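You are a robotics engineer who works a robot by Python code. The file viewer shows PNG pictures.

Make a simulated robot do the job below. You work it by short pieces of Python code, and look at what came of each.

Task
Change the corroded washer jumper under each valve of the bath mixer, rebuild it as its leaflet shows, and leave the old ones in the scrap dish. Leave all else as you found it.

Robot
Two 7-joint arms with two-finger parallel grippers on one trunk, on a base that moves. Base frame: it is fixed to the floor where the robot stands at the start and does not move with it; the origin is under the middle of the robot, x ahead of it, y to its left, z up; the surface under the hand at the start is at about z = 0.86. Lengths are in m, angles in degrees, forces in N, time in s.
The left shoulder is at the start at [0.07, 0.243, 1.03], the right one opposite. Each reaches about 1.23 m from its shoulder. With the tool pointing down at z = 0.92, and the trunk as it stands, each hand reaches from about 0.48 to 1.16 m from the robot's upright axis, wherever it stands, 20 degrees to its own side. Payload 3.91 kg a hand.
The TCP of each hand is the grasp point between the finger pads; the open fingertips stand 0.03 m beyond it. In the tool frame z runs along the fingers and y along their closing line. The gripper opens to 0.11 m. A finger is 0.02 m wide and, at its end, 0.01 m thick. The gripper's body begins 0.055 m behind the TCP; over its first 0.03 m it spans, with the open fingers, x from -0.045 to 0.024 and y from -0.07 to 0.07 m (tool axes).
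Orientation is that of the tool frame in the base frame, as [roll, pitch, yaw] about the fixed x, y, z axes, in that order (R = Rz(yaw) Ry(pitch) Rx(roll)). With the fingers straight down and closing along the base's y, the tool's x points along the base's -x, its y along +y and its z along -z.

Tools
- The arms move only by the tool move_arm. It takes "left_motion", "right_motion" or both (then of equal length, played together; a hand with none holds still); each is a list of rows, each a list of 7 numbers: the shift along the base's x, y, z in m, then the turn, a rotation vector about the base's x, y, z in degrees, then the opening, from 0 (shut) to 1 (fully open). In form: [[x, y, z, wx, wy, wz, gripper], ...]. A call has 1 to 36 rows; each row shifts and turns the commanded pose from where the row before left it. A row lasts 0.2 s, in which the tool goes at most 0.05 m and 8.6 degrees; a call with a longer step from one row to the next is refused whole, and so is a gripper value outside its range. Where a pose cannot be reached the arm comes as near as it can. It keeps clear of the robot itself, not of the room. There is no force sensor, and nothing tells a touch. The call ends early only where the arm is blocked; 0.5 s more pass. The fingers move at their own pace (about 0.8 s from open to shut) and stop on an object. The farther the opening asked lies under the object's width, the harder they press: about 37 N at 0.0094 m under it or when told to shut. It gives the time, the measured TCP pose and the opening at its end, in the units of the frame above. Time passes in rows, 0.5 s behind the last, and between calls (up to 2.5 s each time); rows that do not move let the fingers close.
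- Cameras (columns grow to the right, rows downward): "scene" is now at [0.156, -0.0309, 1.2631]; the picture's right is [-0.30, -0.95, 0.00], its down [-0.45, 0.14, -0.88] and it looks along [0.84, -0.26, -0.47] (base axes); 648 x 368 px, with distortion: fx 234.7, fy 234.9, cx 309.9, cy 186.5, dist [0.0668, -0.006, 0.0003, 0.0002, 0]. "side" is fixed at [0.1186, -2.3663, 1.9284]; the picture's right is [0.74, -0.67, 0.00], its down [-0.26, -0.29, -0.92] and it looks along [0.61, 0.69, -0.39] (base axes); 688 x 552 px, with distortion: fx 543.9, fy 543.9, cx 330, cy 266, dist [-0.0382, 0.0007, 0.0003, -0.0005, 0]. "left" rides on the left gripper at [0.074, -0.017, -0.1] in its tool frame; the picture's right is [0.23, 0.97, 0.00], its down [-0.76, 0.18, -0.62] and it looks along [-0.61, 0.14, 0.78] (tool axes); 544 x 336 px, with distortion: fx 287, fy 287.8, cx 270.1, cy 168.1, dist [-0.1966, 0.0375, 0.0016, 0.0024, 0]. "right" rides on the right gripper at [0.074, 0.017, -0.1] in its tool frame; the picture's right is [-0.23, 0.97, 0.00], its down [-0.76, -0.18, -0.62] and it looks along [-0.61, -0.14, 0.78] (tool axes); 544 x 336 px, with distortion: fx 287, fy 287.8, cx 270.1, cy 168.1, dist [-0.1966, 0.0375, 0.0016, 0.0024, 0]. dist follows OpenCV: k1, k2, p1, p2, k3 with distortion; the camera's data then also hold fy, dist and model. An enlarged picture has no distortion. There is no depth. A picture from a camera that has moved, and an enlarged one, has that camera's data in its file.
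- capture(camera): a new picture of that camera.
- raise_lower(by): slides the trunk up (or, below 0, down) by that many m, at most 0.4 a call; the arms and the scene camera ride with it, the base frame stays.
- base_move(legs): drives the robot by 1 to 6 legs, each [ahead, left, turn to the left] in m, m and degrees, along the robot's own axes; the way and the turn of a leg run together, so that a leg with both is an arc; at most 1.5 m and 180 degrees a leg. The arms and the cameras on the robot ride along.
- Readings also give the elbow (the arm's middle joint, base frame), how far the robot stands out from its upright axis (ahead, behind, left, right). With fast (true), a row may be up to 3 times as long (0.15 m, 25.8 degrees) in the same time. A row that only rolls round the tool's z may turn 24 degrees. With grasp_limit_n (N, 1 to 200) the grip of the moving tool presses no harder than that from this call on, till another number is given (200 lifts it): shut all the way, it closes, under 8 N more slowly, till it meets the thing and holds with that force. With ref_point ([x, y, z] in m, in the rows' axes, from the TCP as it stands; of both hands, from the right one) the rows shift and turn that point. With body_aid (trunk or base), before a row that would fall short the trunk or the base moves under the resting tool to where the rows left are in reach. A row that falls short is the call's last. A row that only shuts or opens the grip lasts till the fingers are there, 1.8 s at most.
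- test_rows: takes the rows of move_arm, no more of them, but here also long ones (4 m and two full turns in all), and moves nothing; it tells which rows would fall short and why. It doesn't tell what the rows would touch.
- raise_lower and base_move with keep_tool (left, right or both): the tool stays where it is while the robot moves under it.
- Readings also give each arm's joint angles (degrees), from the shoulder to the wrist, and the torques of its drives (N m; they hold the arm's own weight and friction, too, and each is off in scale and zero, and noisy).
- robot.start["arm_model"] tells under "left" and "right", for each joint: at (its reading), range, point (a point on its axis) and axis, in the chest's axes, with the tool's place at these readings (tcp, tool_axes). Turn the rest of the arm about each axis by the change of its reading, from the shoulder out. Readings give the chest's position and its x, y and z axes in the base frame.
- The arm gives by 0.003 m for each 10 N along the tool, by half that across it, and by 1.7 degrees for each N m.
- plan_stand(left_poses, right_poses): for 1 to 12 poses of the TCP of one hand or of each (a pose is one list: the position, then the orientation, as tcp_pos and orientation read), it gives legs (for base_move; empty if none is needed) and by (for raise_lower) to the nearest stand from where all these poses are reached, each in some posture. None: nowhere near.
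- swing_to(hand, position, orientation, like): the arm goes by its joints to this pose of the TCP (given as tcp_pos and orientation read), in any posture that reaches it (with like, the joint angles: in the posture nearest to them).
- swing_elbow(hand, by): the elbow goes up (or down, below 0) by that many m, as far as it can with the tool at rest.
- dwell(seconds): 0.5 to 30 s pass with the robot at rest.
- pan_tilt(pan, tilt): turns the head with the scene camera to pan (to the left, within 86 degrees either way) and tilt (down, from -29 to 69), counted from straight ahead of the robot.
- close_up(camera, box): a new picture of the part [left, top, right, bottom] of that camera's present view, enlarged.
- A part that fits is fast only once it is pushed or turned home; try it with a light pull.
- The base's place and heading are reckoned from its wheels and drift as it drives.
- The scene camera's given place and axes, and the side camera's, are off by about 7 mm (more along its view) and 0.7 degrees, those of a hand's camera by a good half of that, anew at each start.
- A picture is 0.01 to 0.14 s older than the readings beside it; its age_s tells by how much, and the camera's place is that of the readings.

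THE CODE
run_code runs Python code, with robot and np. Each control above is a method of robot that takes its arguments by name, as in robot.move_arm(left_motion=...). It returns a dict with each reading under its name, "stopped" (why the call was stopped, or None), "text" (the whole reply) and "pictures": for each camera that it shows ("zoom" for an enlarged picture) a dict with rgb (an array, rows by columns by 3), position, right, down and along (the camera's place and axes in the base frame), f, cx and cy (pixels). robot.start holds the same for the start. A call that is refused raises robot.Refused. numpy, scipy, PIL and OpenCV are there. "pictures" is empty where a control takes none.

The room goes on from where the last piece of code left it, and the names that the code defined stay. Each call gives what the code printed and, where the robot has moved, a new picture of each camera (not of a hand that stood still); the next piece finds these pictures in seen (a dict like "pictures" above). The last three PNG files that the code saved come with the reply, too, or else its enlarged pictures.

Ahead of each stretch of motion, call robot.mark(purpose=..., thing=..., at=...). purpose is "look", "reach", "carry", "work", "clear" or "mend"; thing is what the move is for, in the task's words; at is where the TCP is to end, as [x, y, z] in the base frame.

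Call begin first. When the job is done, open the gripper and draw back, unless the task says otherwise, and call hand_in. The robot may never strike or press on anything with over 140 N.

Request:
begin()

```text
The code runs in /workdir/runs/start0.
clock: 0.0
left_tcp_pos: [0.805, 0.2358, 1.1492]
left_orientation: [180.0, 0.1, -180.0]
left_grip_width: 0.1098
left_joint angles: [101.2, 40.8, -71.4, 89.9, -81.1, 115.4, -127.6]
left_joint torques: [46.54, -4.25, 18.89, -2.15, -0.22, 0.09, 0.02]
left_elbow: [0.4943, 0.5707, 1.128]
right_tcp_pos: [0.773, -0.4841, 1.1302]
right_orientation: [179.9, 0.1, -179.9]
right_grip_width: 0.1101
right_joint angles: [-29.9, 131.5, 33.1, 90.0, 124.9, -86.0, 21.3]
right_joint torques: [36.16, 27.13, 19.1, -7.48, -0.19, 0.21, -0.17]
right_elbow: [0.2847, -0.6333, 1.339]
trunk travel left (down, up): [-0.475, 0.465]
robot x, y, heading: [0.001, -0.0029, 0.2]
stands out: [0.871, 0.27, 0.663, 0.733]
chest position: [0.0095, -0.0011, 1.0295]
chest axes: [[1.0, 0.0, -0.0095], [0.0, 1.0, 0.0011], [0.0095, -0.0011, 1.0]]
head pan, tilt: [-17.4, 27.7]
at 0 s; pictures: scene, right, left, side
```

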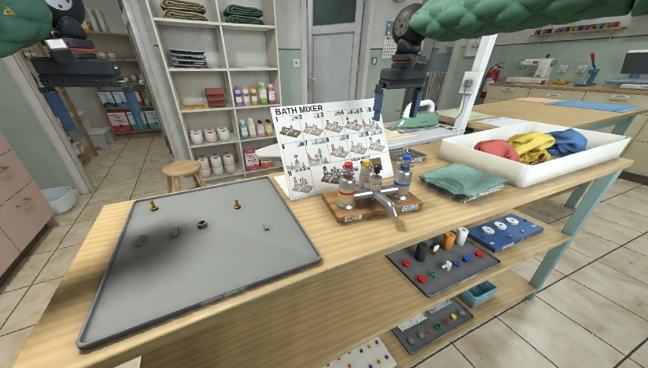

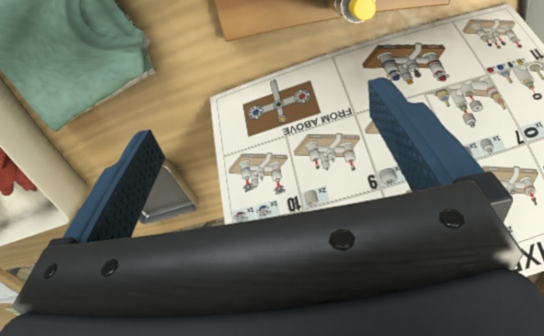

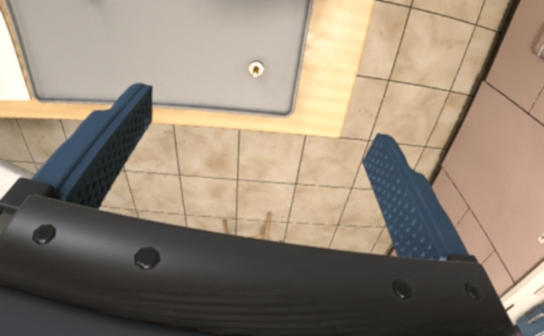

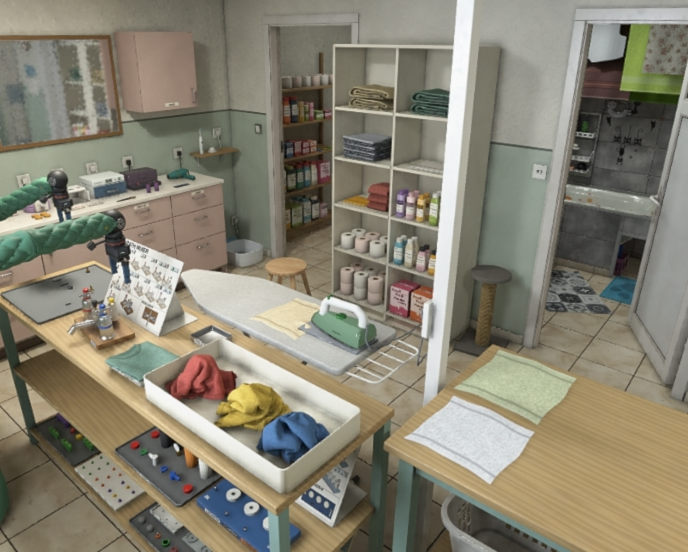

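```python
from PIL import Image
import cv2
def zoom(cam, box, name=None):
    r = robot.close_up(camera=cam, box=box)
    p = r['pictures']['zoom']
    if name: Image.fromarray(p['rgb']).save(name)
    return p
z1=zoom('scene',[270,95,400,200],'z1.png')
z2=zoom('scene',[315,145,435,230],'z2.png')
z3=zoom('scene',[110,180,300,270],'z3.png')
print(z1['rgb'].shape, {k:v for k,v in z1.items() if k!='rgb'})
print(robot.start.keys())
print(robot.start['arm_model'])
```

```text
(372, 648, 3) {'position': array([ 0.156 , -0.0309,  1.2631]), 'right': array([-0.2989, -0.9543,  0.0017]), 'down': array([-0.4519,  0.14  , -0.881 ]), 'along': array([ 0.8405, -0.2641, -0.4731]), 'f': 840.0, 'cx': 235.6, 'cy': 323.7, 'age_s': 0.095}
dict_keys(['stopped', 'text', 'clock', 'left_tcp_pos', 'left_orientation', 'left_grip_width', 'left_joint angles', 'left_joint torques', 'left_elbow', 'right_tcp_pos', 'right_orientation', 'right_grip_width', 'right_joint angles', 'right_joint torques', 'right_elbow', 'trunk travel left (down, up)', 'robot x, y, heading', 'stands out', 'chest position', 'chest axes', 'head pan, tilt', 'pictures', 'arm_model'])
{'left': {'at': [101.18, 40.82, -71.43, 89.88, -81.12, 115.35, -127.59], 'range': [[-66.0, 170.0], [-23.0, 147.0], [-147.0, 147.0], [2.0, 144.0], [-164.0, 164.0], [-115.0, 115.0], [-172.0, 172.0]], 'point': [[0.0603, 0.157, 0.0011], [0.0603, 0.2437, 0.001], [0.1805, 0.3497, 0.0259], [0.4811, 0.5707, 0.1001], [0.5954, 0.4807, 0.1759], [0.7799, 0.2378, 0.3248], [0.7809, 0.2377, 0.2699]], 'axis': [[0.0, -1.0, 0.0011], [-0.2032, 0.0011, 0.9791], [-0.741, -0.6539, -0.1531], [0.3965, -0.242, -0.8856], [-0.5435, 0.7155, -0.4389], [0.7922, 0.6101, 0.0136], [-0.0181, 0.0012, 0.9998]], 'slides': [False, False, False, False, False, False, False], 'tcp': [0.7833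, 0.2376, 0.1349], 'tool_axes': [[-0.9998, 0.0, -0.0181], [0.0, 1.0, -0.0012], [0.0181, -0.0012, -0.9998]]}, 'right': {'at': [-29.87, 131.45, 33.13, 90.03, 124.93, -85.97, 21.25], 'range': [[-66.0, 170.0], [-23.0, 147.0], [-147.0, 147.0], [2.0, 144.0], [-164.0, 164.0], [-115.0, 115.0], [-172.0, 172.0]], 'point': [[0.0603, -0.1547, 0.0015], [0.0603, -0.2413, 0.0016], [0.1129, -0.3628, 0.0954], [0.2701, -0.6329, 0.3122], [0.4308, -0.6029, 0.325], [0.7467, -0.4799, 0.3068], [0.7477, -0.48, 0.2518]], 'axis': [[0.0, -1.0, 0.0011], [-0.8718, 0.0006, 0.4898], [0.3242, -0.7489, 0.578], [-0.169, 0.5553, 0.8143], [0.9306, 0.3621, -0.0538], [0.363, -0.9318, 0.0076], [0.0181, -0.0011, -0.9998]], 'slides': [False, False, False, False, False, False, False], 'tcp': [0.7502, -0.4801, 0.1168], 'tool_axes': [[-0.9998, -0.0006, -0.0181], [-0.0006, 1.0, -0.0011], [0.0181, -0.0011, -0.9998]]}}
at 0 s; pictures: z1.png, z2.png, z3.png
```

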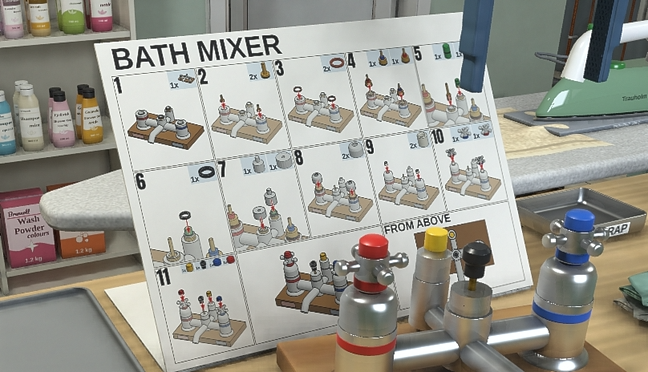

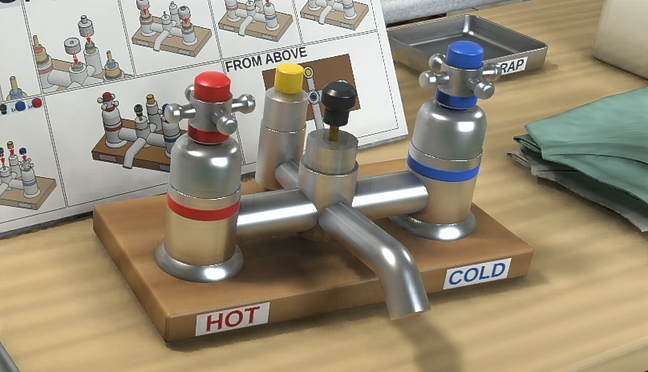

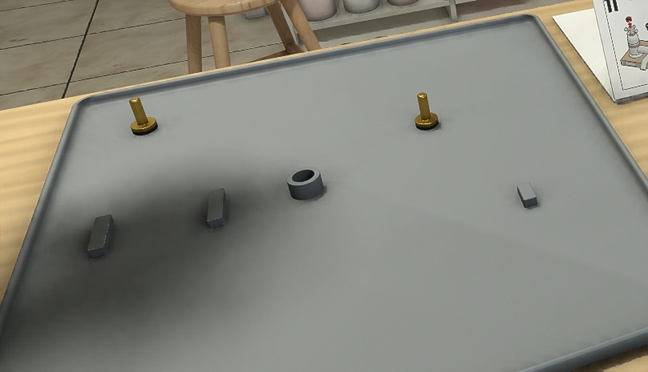

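```python
z1=zoom('scene',[275,108,335,145],'z1.png')
z2=zoom('scene',[325,103,385,140],'z2.png')
z3=zoom('scene',[280,135,340,172],'z3.png')
```

```text
at 0 s; pictures: z1.png, z2.png, z3.png
```

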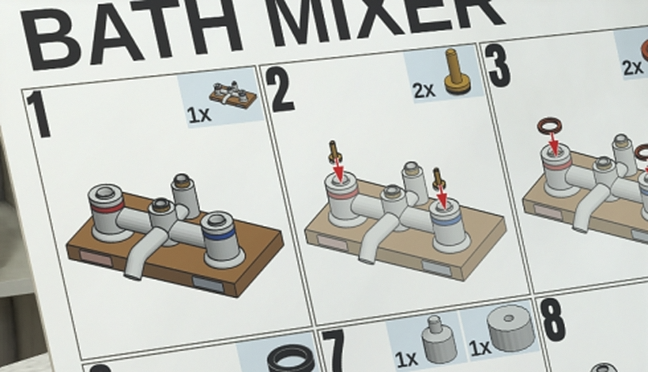

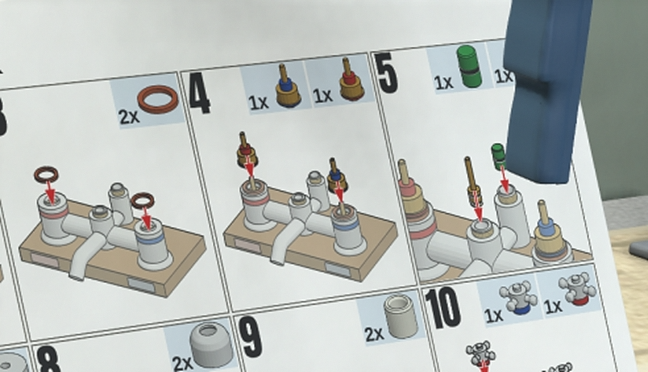

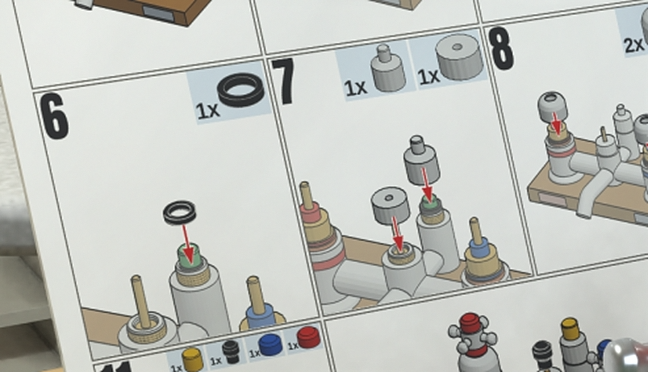

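```python
z1=zoom('right',[200,70,380,230],'z1.png')
z2=zoom('right',[350,0,544,130],'z2.png')
z3=zoom('right',[400,60,544,230],'z3.png')
```

```text
at 0 s; pictures: z1.png, z2.png, z3.png
```

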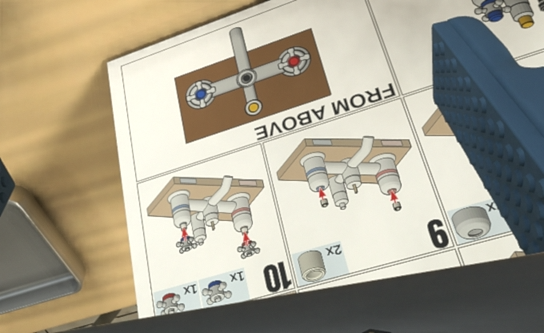

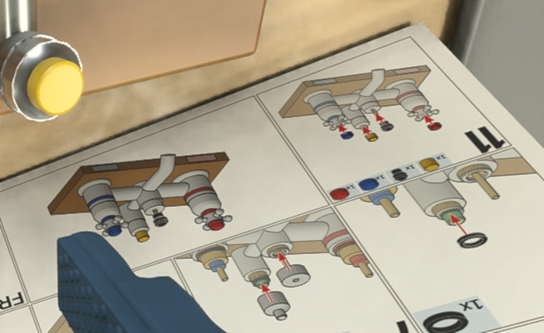

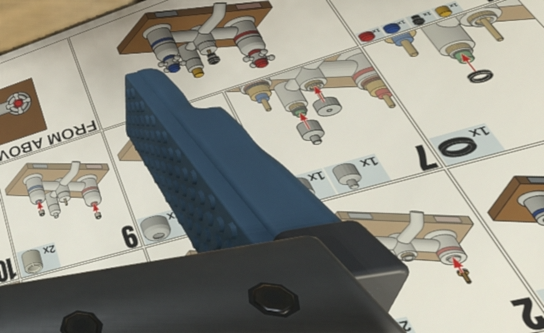

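```python
z1=zoom('scene',[325,125,390,162],'z1.png')
z2=zoom('scene',[285,158,350,195],'z2.png')
z3=zoom('scene',[325,155,365,215],'z3.png')
```

```text
at 0 s; pictures: z1.png, z2.png, z3.png
```

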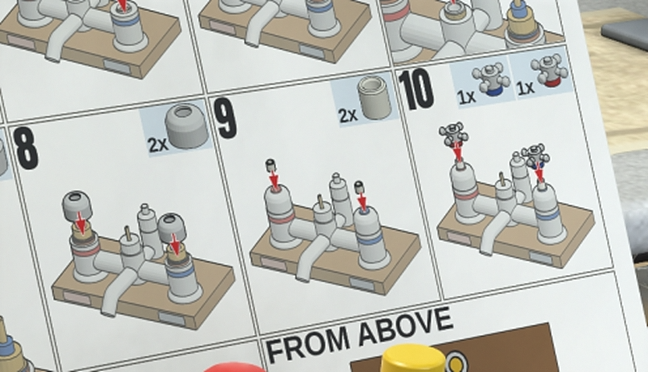

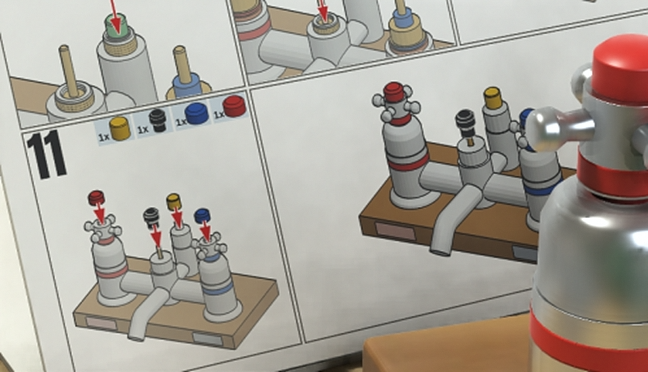

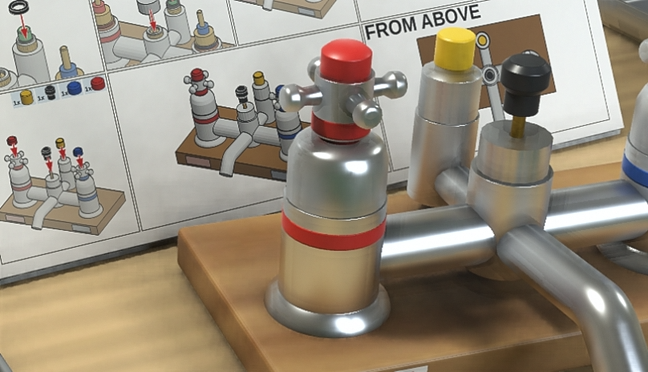

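```python
for k,p in robot.start['pictures'].items(): print(k,{a:b for a,b in p.items() if a!='rgb'})
z1=zoom('scene',[130,190,215,255],'z1.png')
z2=zoom('scene',[190,190,285,245],'z2.png')
z3=zoom('side',[55,270,155,355],'z3.png')
```

```text
scene {'position': array([ 0.156 , -0.0309,  1.2631]), 'right': array([-0.2989, -0.9543,  0.0017]), 'down': array([-0.4519,  0.14  , -0.881 ]), 'along': array([ 0.8405, -0.2641, -0.4731]), 'f': 234.7, 'cx': 309.9, 'cy': 186.5, 'fy': 234.9, 'dist': array([ 0.0668, -0.006 ,  0.0003,  0.0002,  0.    ]), 'model': 'radial', 'age_s': 0.095}
right {'position': array([ 0.6971, -0.4662,  1.2287]), 'right': array([0.2266, 0.974 , 0.001 ]), 'down': array([ 0.762 , -0.1779,  0.6226]), 'along': array([ 0.6065, -0.1403, -0.7825]), 'f': 287.0, 'cx': 270.1, 'cy': 168.1, 'fy': 287.8, 'dist': array([-0.1966,  0.0375,  0.0016,  0.0024,  0.    ]), 'model': 'radial', 'age_s': 0.081}
left {'position': array([0.7329, 0.2173, 1.2495]), 'right': array([-0.2279,  0.9736, -0.    ]), 'down': array([0.7617, 0.1784, 0.6229]), 'along': array([ 0.6064,  0.142 , -0.7823]), 'f': 287.0, 'cx': 270.1, 'cy': 168.1, 'fy': 287.8, 'dist': array([-0.1966,  0.0375,  0.0016,  0.0024,  0.    ]), 'model': 'radial', 'age_s': 0.08}
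side {'position': array([ 0.1186, -2.3663,  1.9284]), 'right': array([ 0.745 , -0.6671,  0.    ]), 'down': array([-0.2598, -0.2901, -0.9211]), 'along': array([ 0.6145,  0.6862, -0.3894]), 'f': 543.9, 'cx': 330.0, 'cy': 266.0, 'fy': 543.9, 'dist': array([-0.0382,  0.0007,  0.0003, -0.0005,  0.    ]), 'model': 'radial', 'age_s': 0.085}
at 0 s; pictures: z1.png, z2.png, z3.png
```

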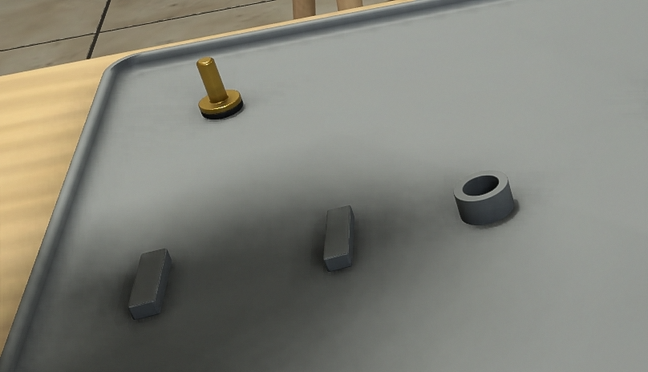

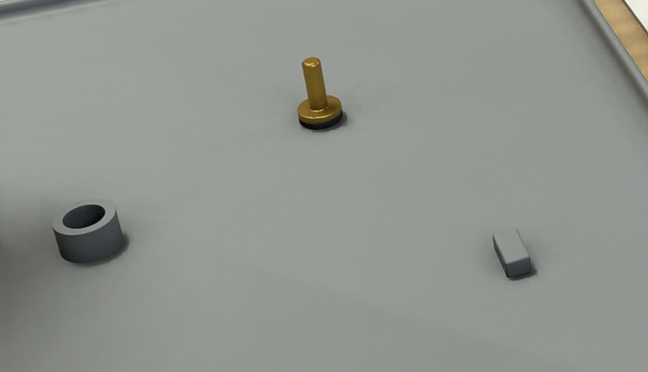

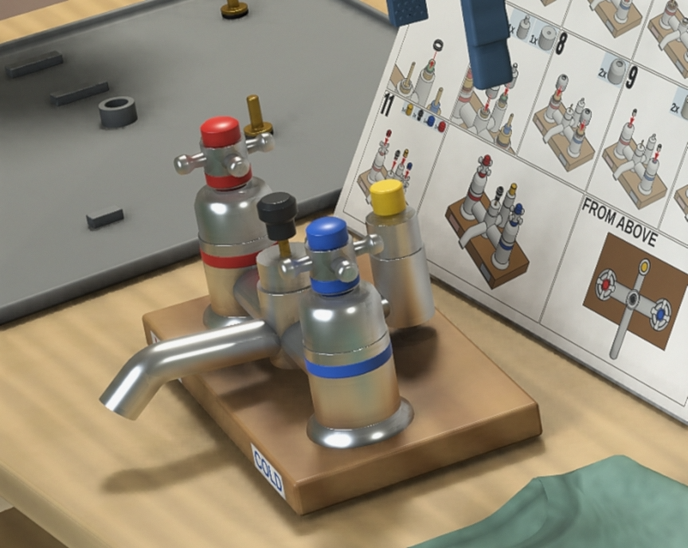

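```python
from scipy.spatial.transform import Rotation as Rot
np.set_printoptions(precision=4, suppress=True, linewidth=150)
def ray(p,u,v):
    fx=p['f']; fy=p.get('fy',fx)
    if 'dist' in p and p['dist'] is not None:
        K=np.array([[fx,0,p['cx']],[0,fy,p['cy']],[0,0,1.]])
        xy=cv2.undistortPointsIter(np.array([[[u,v]]],float),K,np.array(p['dist'],float),None,None,(cv2.TERM_CRITERIA_COUNT|cv2.TERM_CRITERIA_EPS,100,1e-9))[0,0]
    else: xy=np.array([(u-p['cx'])/fx,(v-p['cy'])/fy])
    d=np.array(p['along'])+xy[0]*np.array(p['right'])+xy[1]*np.array(p['down'])
    return np.array(p['position']),d/np.linalg.norm(d)
def onz(p,u,v,z):
    o,d=ray(p,u,v); return o+d*(z-o[2])/d[2]
def tri(*rays):
    A=np.zeros((3,3));b=np.zeros(3)
    for o,d in rays:
        M=np.eye(3)-np.outer(d,d);A+=M;b+=M@o
    x=np.linalg.solve(A,b)
    return x,[float(np.linalg.norm(np.cross(x-o,d))) for o,d in rays]
def proj(p,X):
    X=np.atleast_2d(X)-np.array(p['position'])
    x=X@np.array(p['right']);y=X@np.array(p['down']);z=X@np.array(p['along'])
    x=x/z;y=y/z
    if 'dist' in p and p['dist'] is not None:
        k1,k2,p1,p2,k3=p['dist'];r2=x*x+y*y;f=1+k1*r2+k2*r2*r2+k3*r2**3
        x,y=x*f+2*p1*x*y+p2*(r2+2*x*x),y*f+p1*(r2+2*y*y)+2*p2*x*y
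    return np.squeeze(np.stack([p['cx']+p['f']*x,p['cy']+p.get('fy',p['f'])*y],-1))
S=zoom('scene',[315,145,435,230]); D=z3
for n,a,b in [('red',(211,78),(220,124)),('blue',(464,47),(327,225)),('yellow',(289,68),(387,186)),('black',(339,87),(277,199)),('corner FR top',(533,247),(300,486)),('corner FR bot',(529,273),(301,513)),('corner FL top',(166,313),(143,316)),('spout',(410,314),(118,410))]:
    print(n,tri(ray(S,*a),ray(D,*b)))
T=z2
print('jumper2 top',tri(ray(z2,311,61),ray(D,252,97)))
print('ring top',tri(ray(z2,84,215),ray(D,117,103)))
print('short bar',tri(ray(z2,511,245),ray(D,105,212)))
print('jumper1',onz(z1,221,110,0.865))
print('table', onz(S,168,343,0.86), onz(S,529,273,0.86))
print('dish',[onz(S,*a,0.88) for a in [(388,30),(478,13),(548,47),(445,70)]])
```

```text
red (array([ 0.6816, -0.3034,  1.0215]), [0.0004158963835423676, 0.0004158963835421998])
blue (array([ 0.679 , -0.4835,  1.0221]), [0.0006223931788247693, 0.0006223931788248698])
yellow (array([ 0.7436, -0.3952,  0.993 ]), [0.0006327749190083917, 0.0006327749190085499])
black (array([ 0.6802, -0.3939,  1.0047]), [0.0004489127973926059, 0.00044891279739248856])
corner FR top (array([ 0.6256, -0.5289,  0.8915]), [0.0011137482261197069, 0.0011137482261194894])
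corner FR bot (array([ 0.623 , -0.5279,  0.8732]), [0.0001829921421671555, 0.00018299214216697382])
corner FL top (array([ 0.6282, -0.2593,  0.8915]), [0.0015243236350984404, 0.001524323635098274])
spout (array([ 0.5719, -0.3918,  0.9021]), [0.0005654718116166188, 0.0005654718116165306])
jumper2 top (array([ 0.7878, -0.0023,  0.9019]), [1.0447379372097225e-05, 1.0447379372026864e-05])
ring top (array([0.7229, 0.088 , 0.8858]), [0.00030665336814575964, 0.00030665336814590134])
short bar (array([ 0.6633, -0.0693,  0.8789]), [9.885515349323756e-05, 9.885515349343612e-05])
jumper1 [0.8628 0.2293 0.865 ]
table [ 0.6402 -0.2671  0.86  ] [ 0.6391 -0.5448  0.86  ]
dish [array([ 1.0576, -0.7058,  0.88  ]), array([ 1.0762, -0.8359,  0.88  ]), array([ 0.9638, -0.8352,  0.88  ]), array([ 0.9415, -0.6929,  0.88  ])]
at 0 s; pictures: 017_zoom.png
```

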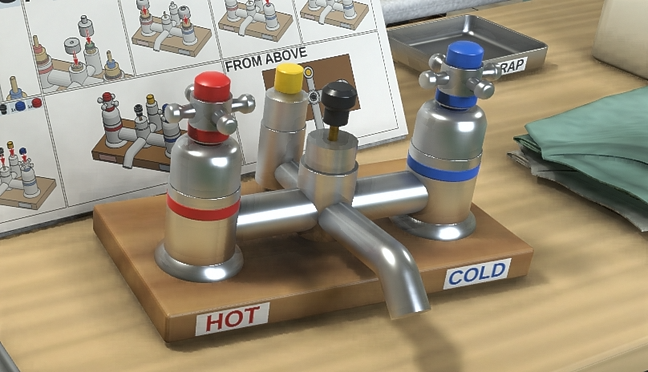

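```python
def up(p,name,rot=0,s=2):
    im=Image.fromarray(p['rgb']); 
    if rot: im=im.rotate(rot,expand=True)
    im=im.resize((im.width*s,im.height*s),Image.LANCZOS); im.save(name)
a=zoom('scene',[338,106,368,136]); up(a,'z1.png')
a=zoom('right',[215,135,345,225]); up(a,'z2.png',180)
a=zoom('right',[430,60,544,130]); up(a,'z3.png',180)
```

```text
at 0 s; pictures: z1.png, z2.png, z3.png
```

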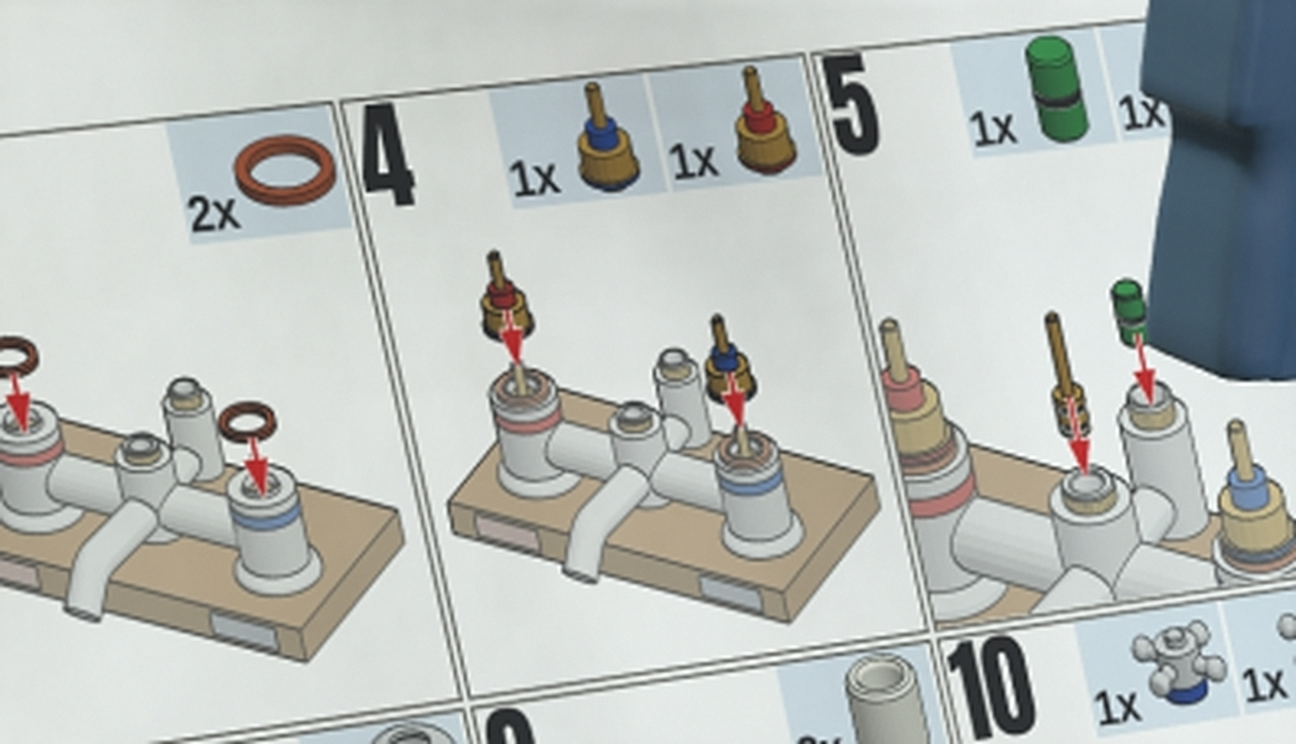

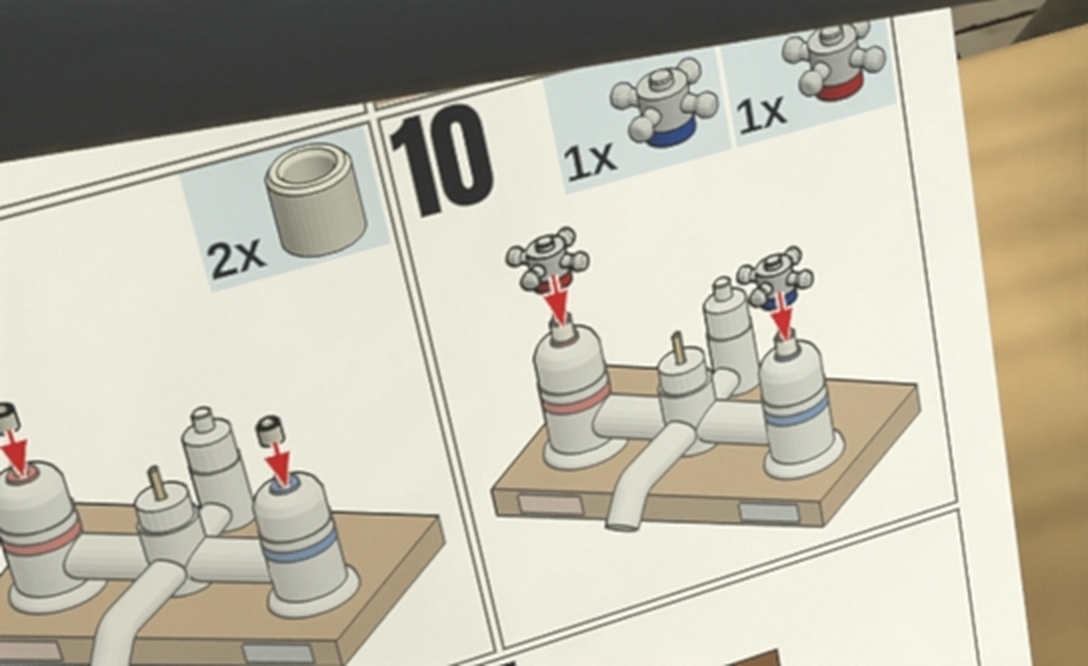

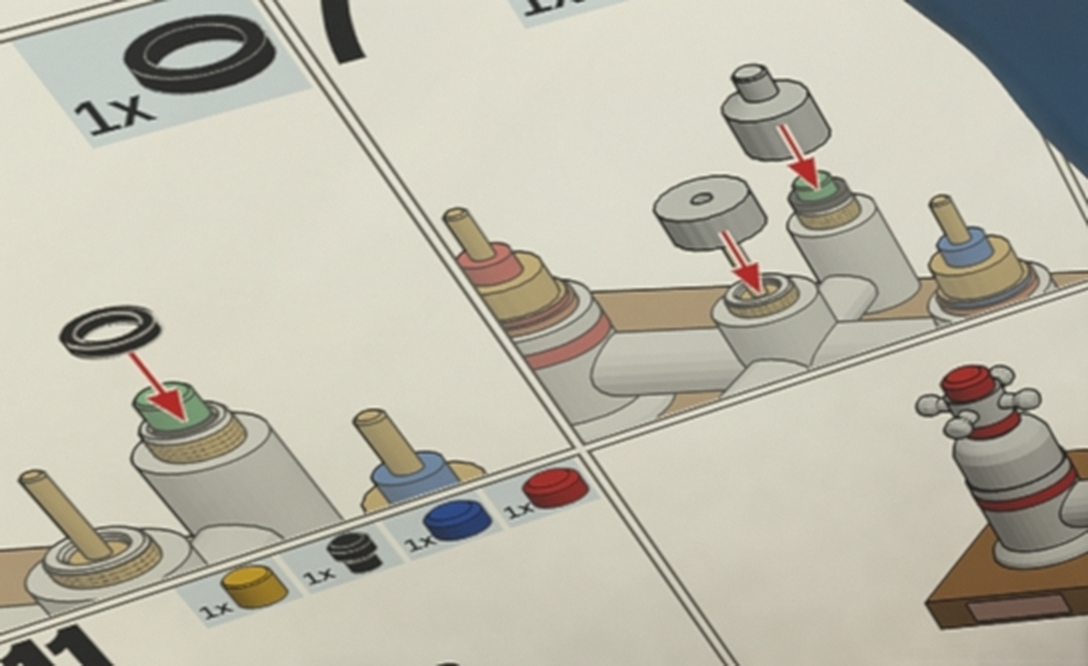

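```python
R0=robot.start['pictures']['right']
fa=zoom('right',[110,115,200,200]); up(fa,'z1.png')
fb=zoom('right',[345,65,435,150]); up(fb,'z2.png')
print({k:v for k,v in fa.items() if k!='rgb'},{k:v for k,v in fb.items() if k!='rgb'})
va=zoom('scene',[327,158,367,212]); up(va,'z3.png')
print({k:v for k,v in va.items() if k!='rgb'})
print('dish from hand cam',[onz(R0,*a,0.885) for a in [(167,160),(196,206),(140,222)]])
print('leaflet bottom corners',[onz(R0,*a,0.87) for a in [(210,97),(508,5)]])
print('yellow',onz(R0,363,8,0.99))
```

```text
{'position': array([ 0.6971, -0.4662,  1.2287]), 'right': array([0.2266, 0.974 , 0.001 ]), 'down': array([ 0.762 , -0.1779,  0.6226]), 'along': array([ 0.6065, -0.1403, -0.7825]), 'f': 1042.0, 'cx': 716.5, 'cy': 209.1, 'age_s': 0.081} {'position': array([ 0.6971, -0.4662,  1.2287]), 'right': array([0.2266, 0.974 , 0.001 ]), 'down': array([ 0.762 , -0.1779,  0.6226]), 'along': array([ 0.6065, -0.1403, -0.7825]), 'f': 996.5, 'cx': -176.0, 'cy': 396.2, 'age_s': 0.081}
{'position': array([ 0.156 , -0.0309,  1.2631]), 'right': array([-0.2989, -0.9543,  0.0017]), 'down': array([-0.4519,  0.14  , -0.881 ]), 'along': array([ 0.8405, -0.2641, -0.4731]), 'f': 1621.7, 'cx': 68.4, 'cy': 196.5, 'age_s': 0.095}
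dish from hand cam [array([ 0.9118, -0.6788,  0.885 ]), array([ 1.016 , -0.6728,  0.885 ]), array([ 1.0345, -0.8002,  0.885 ])]
leaflet bottom corners [array([ 0.8364, -0.5823,  0.87  ]), array([ 0.7813, -0.1704,  0.87  ])]
yellow [ 0.7424 -0.4019  0.99  ]
at 0 s; pictures: z1.png, z2.png, z3.png
```

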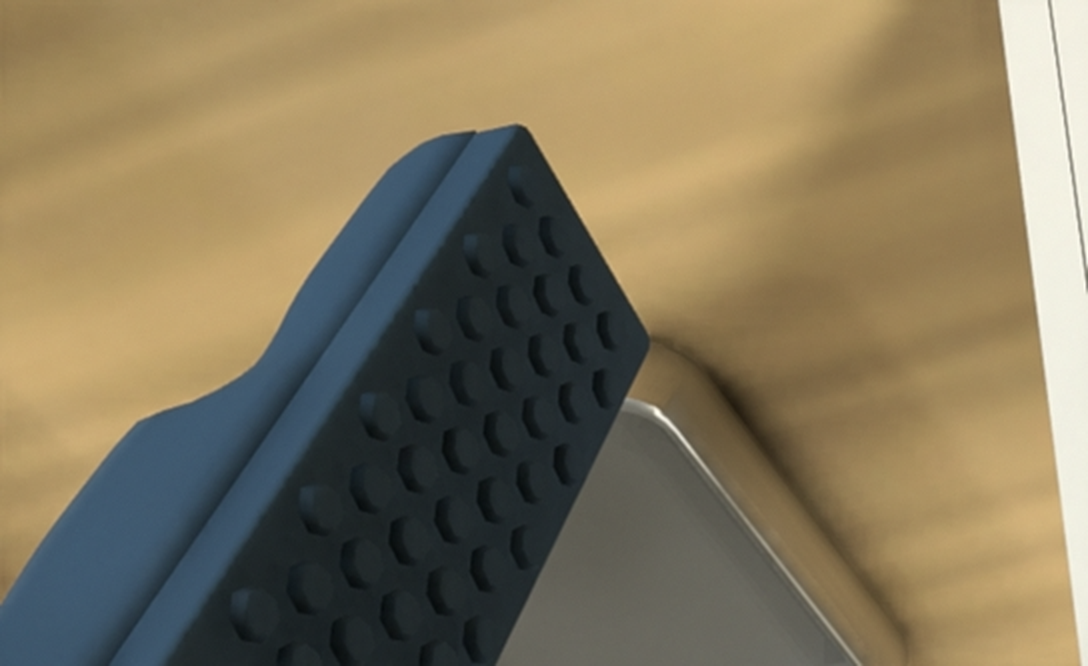

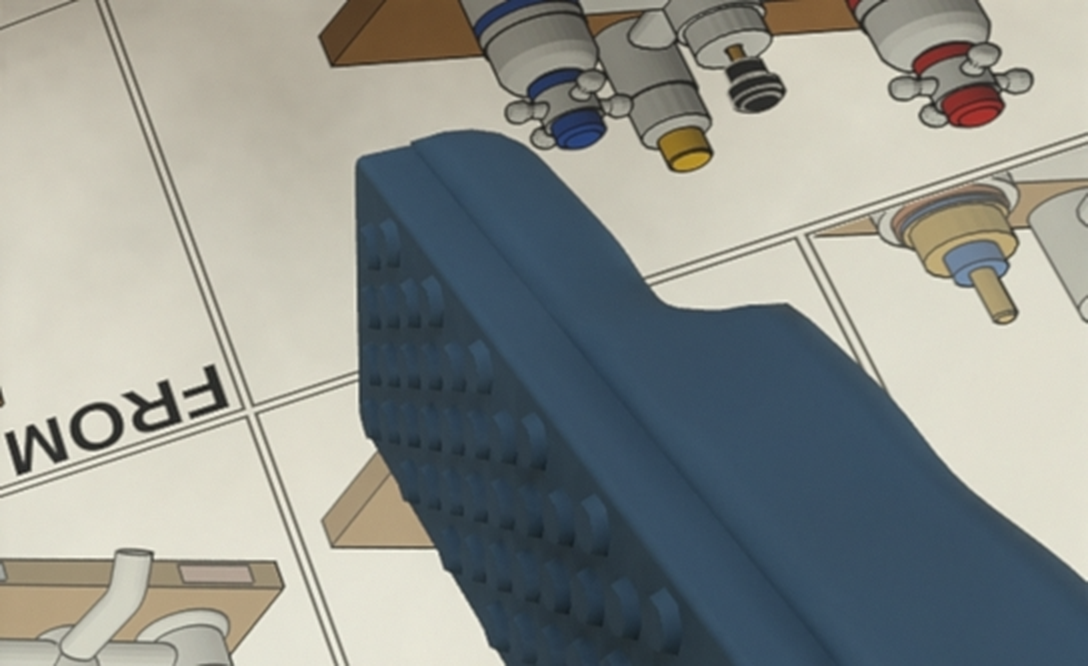

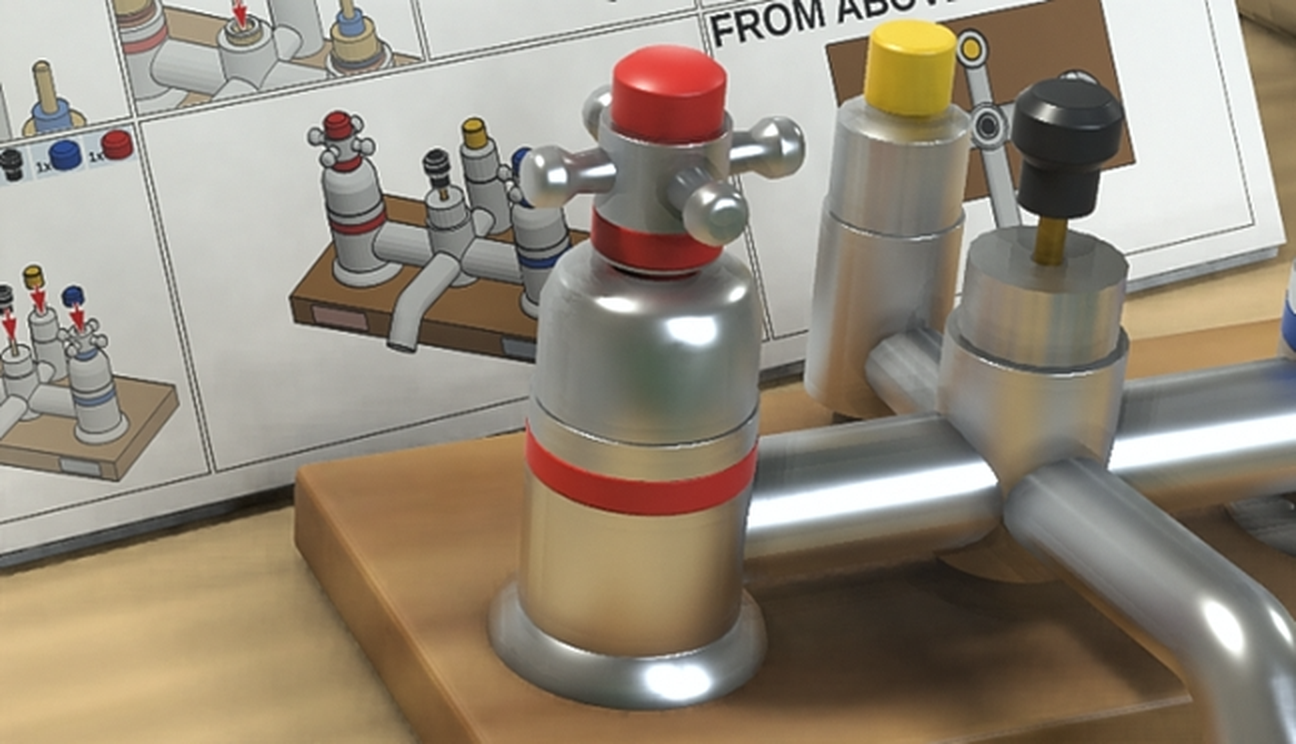

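```python
def pose(r,h='right'):
    return np.array(r[h+'_tcp_pos'],float), Rot.from_euler('xyz',r[h+'_orientation'],degrees=True).as_matrix()
P,Rm=pose(robot.start)
print(robot.start['right_tcp_pos'],robot.start['right_orientation'])
print('cam in tool',Rm.T@(R0['position']-P),[Rm.T@R0[k] for k in('right','down','along')])
for p,s,obs in [(fa,-1,[(261,62),(325,171)]),(fb,1,[(179,80),(181,216)])]:
    for x,o in zip((0.01,-0.01),obs):
        X=P+Rm@np.array([x,s*0.055,0.03])
        oo,d=ray(p,*o); ot=Rm.T@(oo-P); dt=Rm.T@d
        print(s,x,proj(p,X),o,'on pad plane',ot+dt*(s*0.055-ot[1])/dt[1])
# profile of red valve
ax=np.array([0.6816,-0.3034])
def prof(p,u,v,ax):
    o,d=ray(p,u,v); t=((ax-o[:2])@d[:2])/(d[:2]@d[:2]); X=o+t*d
    return np.linalg.norm(X[:2]-ax),X[2]
for n,l,r in [('button top rim',(614,72),(726,76)),('hub top',(606,120),(731,126)),('hub bottom',(592,238),(722,246)),('shroud shoulder',(541,310),(760,320)),('shroud bottom',(531,400),(759,410)),('body bot',(521,610),(741,620)),('flange',(488,635),(767,640))]:
    a=prof(va,l[0]/2,l[1]/2,ax);b=prof(va,r[0]/2,r[1]/2,ax);print(n,'dia %.4f z %.4f'%(a[0]+b[0],(a[1]+b[1])/2))
for uv in [(553,177),(775,145),(716,212),(606,110)]:
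    X=onz(va,uv[0]/2,uv[1]/2,0.9985); print(X[:2]-ax, np.degrees(np.arctan2(*(X[:2]-ax)[::-1])))
```

```text
[0.773, -0.4841, 1.1302] [179.9, 0.1, -179.9]
cam in tool [ 0.0757  0.0182 -0.0986] [array([-0.2283,  0.9736,  0.0011]), array([-0.7628, -0.1781, -0.6216]), array([-0.6049, -0.1427,  0.7833])]
-1 0.01 [328.9473  93.2251] (261, 62) on pad plane [ 0.0221 -0.055   0.0187]
-1 -0.01 [386.8934 199.3356] (325, 171) on pad plane [ 0.0041 -0.055   0.0189]
1 0.01 [199.573  128.1085] (179, 80) on pad plane [0.013  0.055  0.0399]
1 -0.01 [199.6168 253.3154] (181, 216) on pad plane [-0.009   0.055   0.0398]
button top rim dia 0.0214 z 1.0205
hub top dia 0.0241 z 1.0103
hub bottom dia 0.0256 z 0.9845
shroud shoulder dia 0.0436 z 0.9685
shroud bottom dia 0.0460 z 0.9480
body bot dia 0.0460 z 0.8976
flange dia 0.0584 z 0.8923
[0.006  0.0196] 72.87996173107608
[ 0.0071 -0.0294] -76.34375016609404
[-0.0182 -0.0038] -168.27793602071614
[ 0.0335 -0.0044] -7.459937674058293
at 0 s; pictures: none, as the robot has not moved
```

```python
S0=robot.start['pictures']['scene']; D0=robot.start['pictures']['side']; L0=robot.start['pictures']['left']
for n,uv in [('FL',(79,349)),('FR',(322,262)),('BR',(270,177)),('BL',(135,202)),('bar1',(140,241)),('bar2',(175,232)),('ring',(202,226)),('bar3',(267,228)),('j1',(154,209)),('j2',(238,207)),('tableFL',(20,367)),('table front',(400,250))]:
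    print(n,onz(S0,*uv,0.875))
print('j1 from left cam',onz(L0,256,69,0.875), 'tray corners',onz(L0,293,113,0.875),onz(L0,35,98,0.875))
print('leaflet top L',tri(ray(S0,272,107),ray(D0,124,239)),'top R',tri(ray(S0,376,98),ray(D0,184,262)))
print(robot.test_rows(right_motion=[[-0.093,0.18,-0.08,0,0,0,0.4],[0,0,-0.09,0,0,0,0.4],[0,0,0.1,0,0,0,0.4],[-0.1,0.2,0,0,0,0,0.4],[0,0,-0.17,0,0,0,0.4],[0,0.25,0,0,0,0,0.4],[0.2,0,0,0,0,0,0.4],[0,-0.25,0.2,0,0,0,0.4],[0.18,-0.65,0,0,0,0,0.4],[0,0,-0.17,0,0,0,0.4]])['text'])
```

```text
FL [0.4628 0.23   0.875 ]
FR [ 0.5065 -0.169   0.875 ]
BR [ 0.9622 -0.1265  0.875 ]
BL [0.9076 0.2861 0.875 ]
bar1 [0.7039 0.2206 0.875 ]
bar2 [0.715  0.1501 0.875 ]
ring [0.7203 0.0889 0.875 ]
bar3 [ 0.6596 -0.0715  0.875 ]
j1 [0.8479 0.2245 0.875 ]
j2 [ 0.7857 -0.0037  0.875 ]
tableFL [0.4623 0.2918 0.875 ]
table front [ 0.4891 -0.3535  0.875 ]
j1 from left cam [0.8631 0.2283 0.875 ] tray corners [0.9158 0.2944 0.875 ] [ 0.9679 -0.1233  0.875 ]
leaflet top L (array([ 0.9181, -0.1473,  1.1316]), [0.0013031399410389293, 0.0013031399410385683]) top R (array([ 0.9876, -0.5539,  1.131 ]), [0.001610283446911115, 0.0016102834469105029])
right hand would fall short: row 6, 7, 8, 9, 10 (row 6: joint 1, 2 at its end (1 is at the shoulder); short by 0.178 m and 0.0 degrees; another posture of the arm reaches the last pose; with body_aid the robot looks for a place from which the rows are in reach)
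at 0 s; pictures: scene, side
```

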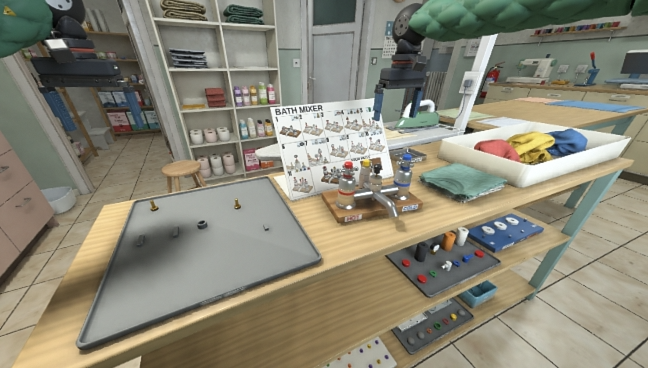

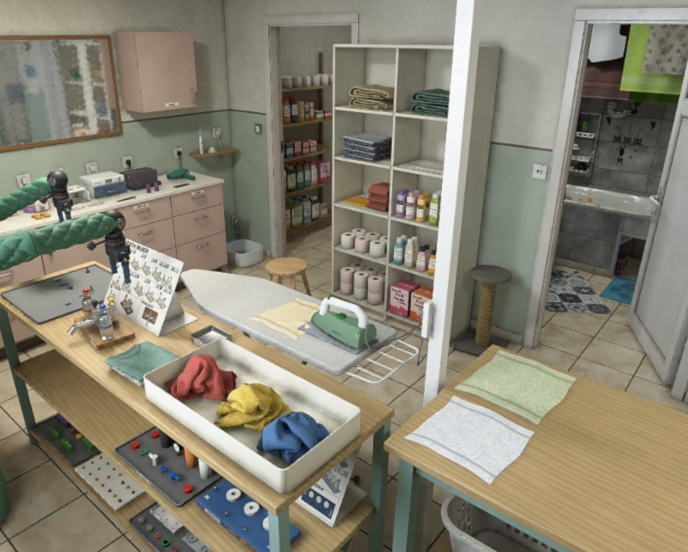

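```python
def ok(h,pts,yaw=0):
    cur=np.array(robot.start[h+'_tcp_pos']); rows=[]
    for i,p in enumerate(pts):
        rows.append(list(np.array(p)-cur)+[0,0,yaw if i==0 else 0,0.5]); cur=np.array(p)
    t=robot.test_rows(**{h+'_motion':rows})['text']; return t
for x in (0.55,0.62,0.70,0.78,0.86):
    s=''
    for y in (-0.12,-0.06,0.0,0.06,0.12,0.22):
        t=ok('right',[(0.68,-0.30,1.05),(x,y,1.05),(x,y,0.895)])
        s+=' X' if 'short' in t and 'would fall short' in t else ' o'
    print(x,s)
print(t)
print(ok('right',[(0.68,-0.48,0.96),(0.68,-0.48,1.05),(0.96,-0.74,1.05),(0.96,-0.74,0.91)]))
print(ok('left',[(0.855,0.225,0.9),(0.855,0.225,1.05),(0.68,-0.30,1.05),(0.68,-0.30,0.96)]))
```

```text
0.55  o o X X X X
0.62  o o X X X X
0.7  o X X X X X
0.78  o X X X X X
0.86  X X X X X X
right hand would fall short: row 2, 3 (row 2: joint 1, 2 at its end (1 is at the shoulder); short by 0.316 m and 0.0 degrees; another posture of the arm reaches the last pose; with body_aid the robot looks for a place from which the rows are in reach)
right hand would fall short: row 4 (row 4: joint 1, 2 at its end (1 is at the shoulder); short by 0.024 m and 0.0 degrees; another posture of the arm reaches the last pose; with body_aid the robot looks for a place from which the rows are in reach)
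every row is in reach
at 0 s; pictures: scene, side
```

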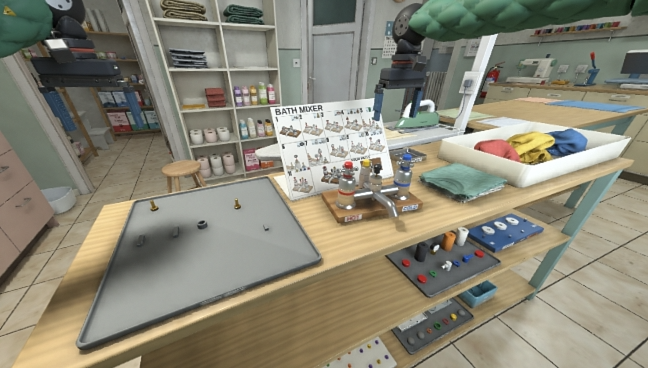

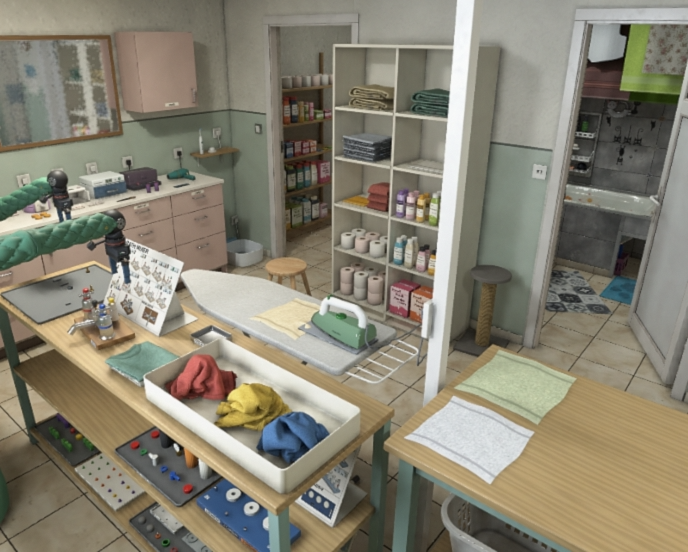

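```python
from scipy.optimize import least_squares
AM=robot.start['arm_model']
CH=np.array(robot.start['chest position']); CA=np.array(robot.start['chest axes']).T
def fk(h,q,ch=CH,ca=CA,full=False):
    m=AM[h]; Rr=np.eye(3); t=np.zeros(3); pts=[]
    for i in range(7):
        a=np.array(m['axis'][i]);a=a/np.linalg.norm(a); p=np.array(m['point'][i])
        pts.append(ch+ca@(Rr@p+t))
        Ri=Rot.from_rotvec(a*np.radians(q[i]-m['at'][i])).as_matrix()
        t=t+Rr@(p-Ri@p); Rr=Rr@Ri
    X=ch+ca@(Rr@np.array(m['tcp'])+t); O=ca@Rr@np.array(m['tool_axes']).T
    return (X,O,np.array(pts)) if full else (X,O)
print(fk('right',AM['right']['at']),fk('left',AM['left']['at'])[0])
RD=np.diag([-1.,1,-1])
def Rz(a): return Rot.from_euler('z',a,degrees=True).as_matrix()
def ik(h,X,O,q0,w=0.002,ch=CH):
    rg=np.array(AM[h]['range']); mid=rg.mean(1); hw=(rg[:,1]-rg[:,0])/2
    def f(q):
        x,o=fk(h,q,ch); return np.r_[(x-X)*10,Rot.from_matrix(o@O.T).as_rotvec()*3,w*10*((q-mid)/hw)**3]
    s=least_squares(f,np.clip(q0,rg[:,0]+.1,rg[:,1]-.1),bounds=(rg[:,0],rg[:,1]),x_scale=50)
    x,o,pts=fk(h,s.x,ch,full=True); return s.x,np.linalg.norm(x-X),pts[3]
rng=np.random.default_rng(0); rg=np.array(AM['right']['range'])
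sols=[]
for i in range(25):
    q,e,el=ik('right',np.array([0.68,-0.303,1.09]),RD,rng.uniform(rg[:,0],rg[:,1]))
    if e<1e-3 and not any(np.abs(q-s).max()<8 for s in sols): sols.append(q); print(q.round(0),el)
```

```text
(array([ 0.7608, -0.4813,  1.1386]), array([[-1.    , -0.0006,  0.0086],
       [-0.0006,  1.    , -0.    ],
       [-0.0086,  0.    , -1.    ]])) [0.7941 0.2364 1.1572]
[ -35.  131.   47.  109.  -58.   83. -135.] [ 0.3066 -0.6341  1.3206]
[ 122.   57. -102.  109.  -69.   98. -127.] [ 0.354  -0.6735  1.1955]
[-35. 131.  47. 109. 122. -83.  45.] [ 0.307  -0.6346  1.3197]
[ 121.   57. -101.  109.  111.  -98.   53.] [ 0.3545 -0.6736  1.1943]
at 0 s; pictures: none, as the robot has not moved
```

```python
print(ok('left',[(0.68,-0.30,1.05),(0.68,-0.30,0.96),(0.68,-0.30,1.08),(0.68,-0.485,1.08),(0.68,-0.485,0.96),(0.68,-0.485,1.08),(0.56,-0.1,1.08),(0.56,-0.1,0.895)]))
q=np.array(AM['left']['at'])
for X in [(0.68,-0.30,1.05),(0.68,-0.485,1.08),(0.68,-0.485,0.96),(0.56,-0.1,0.895),(0.56,0.1,0.895),(0.85,0.22,0.9)]:
    for dy in (0,-0.2):
        qq,e,el=ik('left',np.array(X),RD,q,ch=CH+[0,dy,0]); print(X,dy,qq.round(0),round(e,4),el)
q0=np.array(AM['right']['at'])
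q1,e,el=ik('right',np.array([0.66,-0.32,1.14]),RD,np.array([121,57,-101,109,111,-98,53.]))
print(q1)
for s in np.linspace(0,1,11):
    X,O,pts=fk('right',q0+(q1-q0)*s,full=True); print(round(s,1),X,O[:,2],pts[3])
q=np.array([121,57,-101,109,111,-98,53.])
for X in [(0.68,-0.485,0.96),(0.56,-0.1,0.895),(0.56,0.1,0.895),(0.786,0,0.9),(0.85,0.22,0.9),(0.96,-0.74,0.91)]:
    qq,e,el=ik('right',np.array(X),RD,q); print(X,qq.round(0),round(e,4),el)
```

```text
left hand would fall short: row 4, 5, 6, 7 (row 4: the arm would meet the other arm; short by 0.083 m and 0.0 degrees; another posture of the arm reaches the last pose; with body_aid the robot looks for a place from which the rows are in reach)
(0.68, -0.3, 1.05) 0 [ 115.   -2.  -98.   80.  -63.   86. -100.] 0.0 [0.5591 0.1855 1.2565]
(0.68, -0.3, 1.05) -0.2 [ 117.   19. -100.   99.  -65.   85. -103.] 0.0 [0.5392 0.1797 1.2641]
(0.68, -0.485, 1.08) 0 [ 111.  -23.  -90.   52.  -69.   95. -104.] 0.0082 [ 0.5195 -0.0028  1.2073]
(0.68, -0.485, 1.08) -0.2 [ 118.   -1.  -98.   81.  -61.   87. -101.] 0.0 [ 0.5506 -0.0015  1.2767]
(0.68, -0.485, 0.96) 0 [ 101.  -23.  -90.   55.  -79.   92. -102.] 0.0008 [ 0.5438 -0.0028  1.1247]
(0.68, -0.485, 0.96) -0.2 [109.  -0. -99.  85. -70.  83. -97.] 0.0 [0.5834 0.0037 1.1991]
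(0.56, -0.1, 0.895) 0 [ 108.   20. -101.  118.  -78.   78.  -85.] 0.0 [0.5689 0.3913 1.1806]
(0.56, -0.1, 0.895) -0.2 [ 106.   44. -101.  129.  -81.   83.  -96.] 0.0 [0.4714 0.3895 1.1409]
(0.56, 0.1, 0.895) 0 [ 106.   44. -101.  129.  -81.   83.  -96.] 0.0 [0.4714 0.5895 1.1409]
(0.56, 0.1, 0.895) -0.2 [ 102.   68.  -96.  131.  -83.   91. -117.] 0.0 [0.3033 0.5296 1.076 ]
(0.85, 0.22, 0.9) 0 [ 102.   41. -101.   91.  -81.   87. -131.] 0.0 [0.4934 0.5705 1.1133]
(0.85, 0.22, 0.9) -0.2 [ 101.   54.  -99.   88.  -84.   90. -147.] 0.0 [0.4107 0.4599 1.0893]
[ 126.1369   57.6836 -101.7064  108.8167  114.307  -101.833    51.6983]
0.0 [ 0.7608 -0.4813  1.1386] [ 0.0086 -0.     -1.    ] [ 0.2826 -0.6343  1.3384]
0.1 [ 0.6855 -0.6006  1.1656] [ 0.0573  0.0289 -0.998 ] [ 0.1808 -0.6834  1.3253]
0.2 [ 0.6149 -0.6828  1.1508] [ 0.0924  0.1074 -0.9899] [ 0.1009 -0.7238  1.2776]
0.3 [ 0.5696 -0.7226  1.1067] [ 0.1148  0.2165 -0.9695] [ 0.0541 -0.7543  1.2079]
0.4 [ 0.5584 -0.7199  1.0542] [ 0.1166  0.3309 -0.9364] [ 0.0457 -0.7742  1.1324]
0.5 [ 0.577  -0.6801  1.014 ] [ 0.0906  0.4234 -0.9014] [ 0.0736 -0.7832  1.0679]
0.6 [ 0.6114 -0.6126  0.9992] [ 0.0403  0.4694 -0.8821] [ 0.1291 -0.7812  1.0287]
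0.7 [ 0.6453 -0.53    1.0118] [-0.0164  0.4515 -0.8921] [ 0.1985 -0.7689  1.0241]
0.8 [ 0.6666 -0.4457  1.0455] [-0.0534  0.3625 -0.9304] [ 0.2655 -0.7472  1.0569]
0.9 [ 0.6709 -0.3723  1.0905] [-0.0492  0.2069 -0.9771] [ 0.3144 -0.7172  1.123 ]
1.0 [ 0.66 -0.32  1.14] [ 0.  0. -1.] [ 0.3325 -0.6801  1.2127]
(0.68, -0.485, 0.96) [106.  73. -96. 109.  98. -97.  36.] 0.0 [ 0.2595 -0.7477  1.0805]
(0.56, -0.1, 0.895) [ 105.   44. -100.  129.   99.  -84.   84.] 0.0 [ 0.4723 -0.5905  1.1335]
(0.56, 0.1, 0.895) [106.  20. -99. 118. 101. -80.  96.] 0.0 [ 0.5726 -0.3941  1.1648]
(0.786, 0, 0.9) [102.  26. -99.  95. 100. -85.  68.] 0.0 [ 0.5626 -0.4466  1.1267]
(0.85, 0.22, 0.9) [ 98.   1. -96.  67. 100. -88.  65.] 0.0 [ 0.6064 -0.2172  1.1027]
(0.96, -0.74, 0.91) [ 94.  44. -88.  31.  88. -95. -13.] 0.0 [ 0.4836 -0.5913  1.0601]
at 0 s; pictures: scene, side
```

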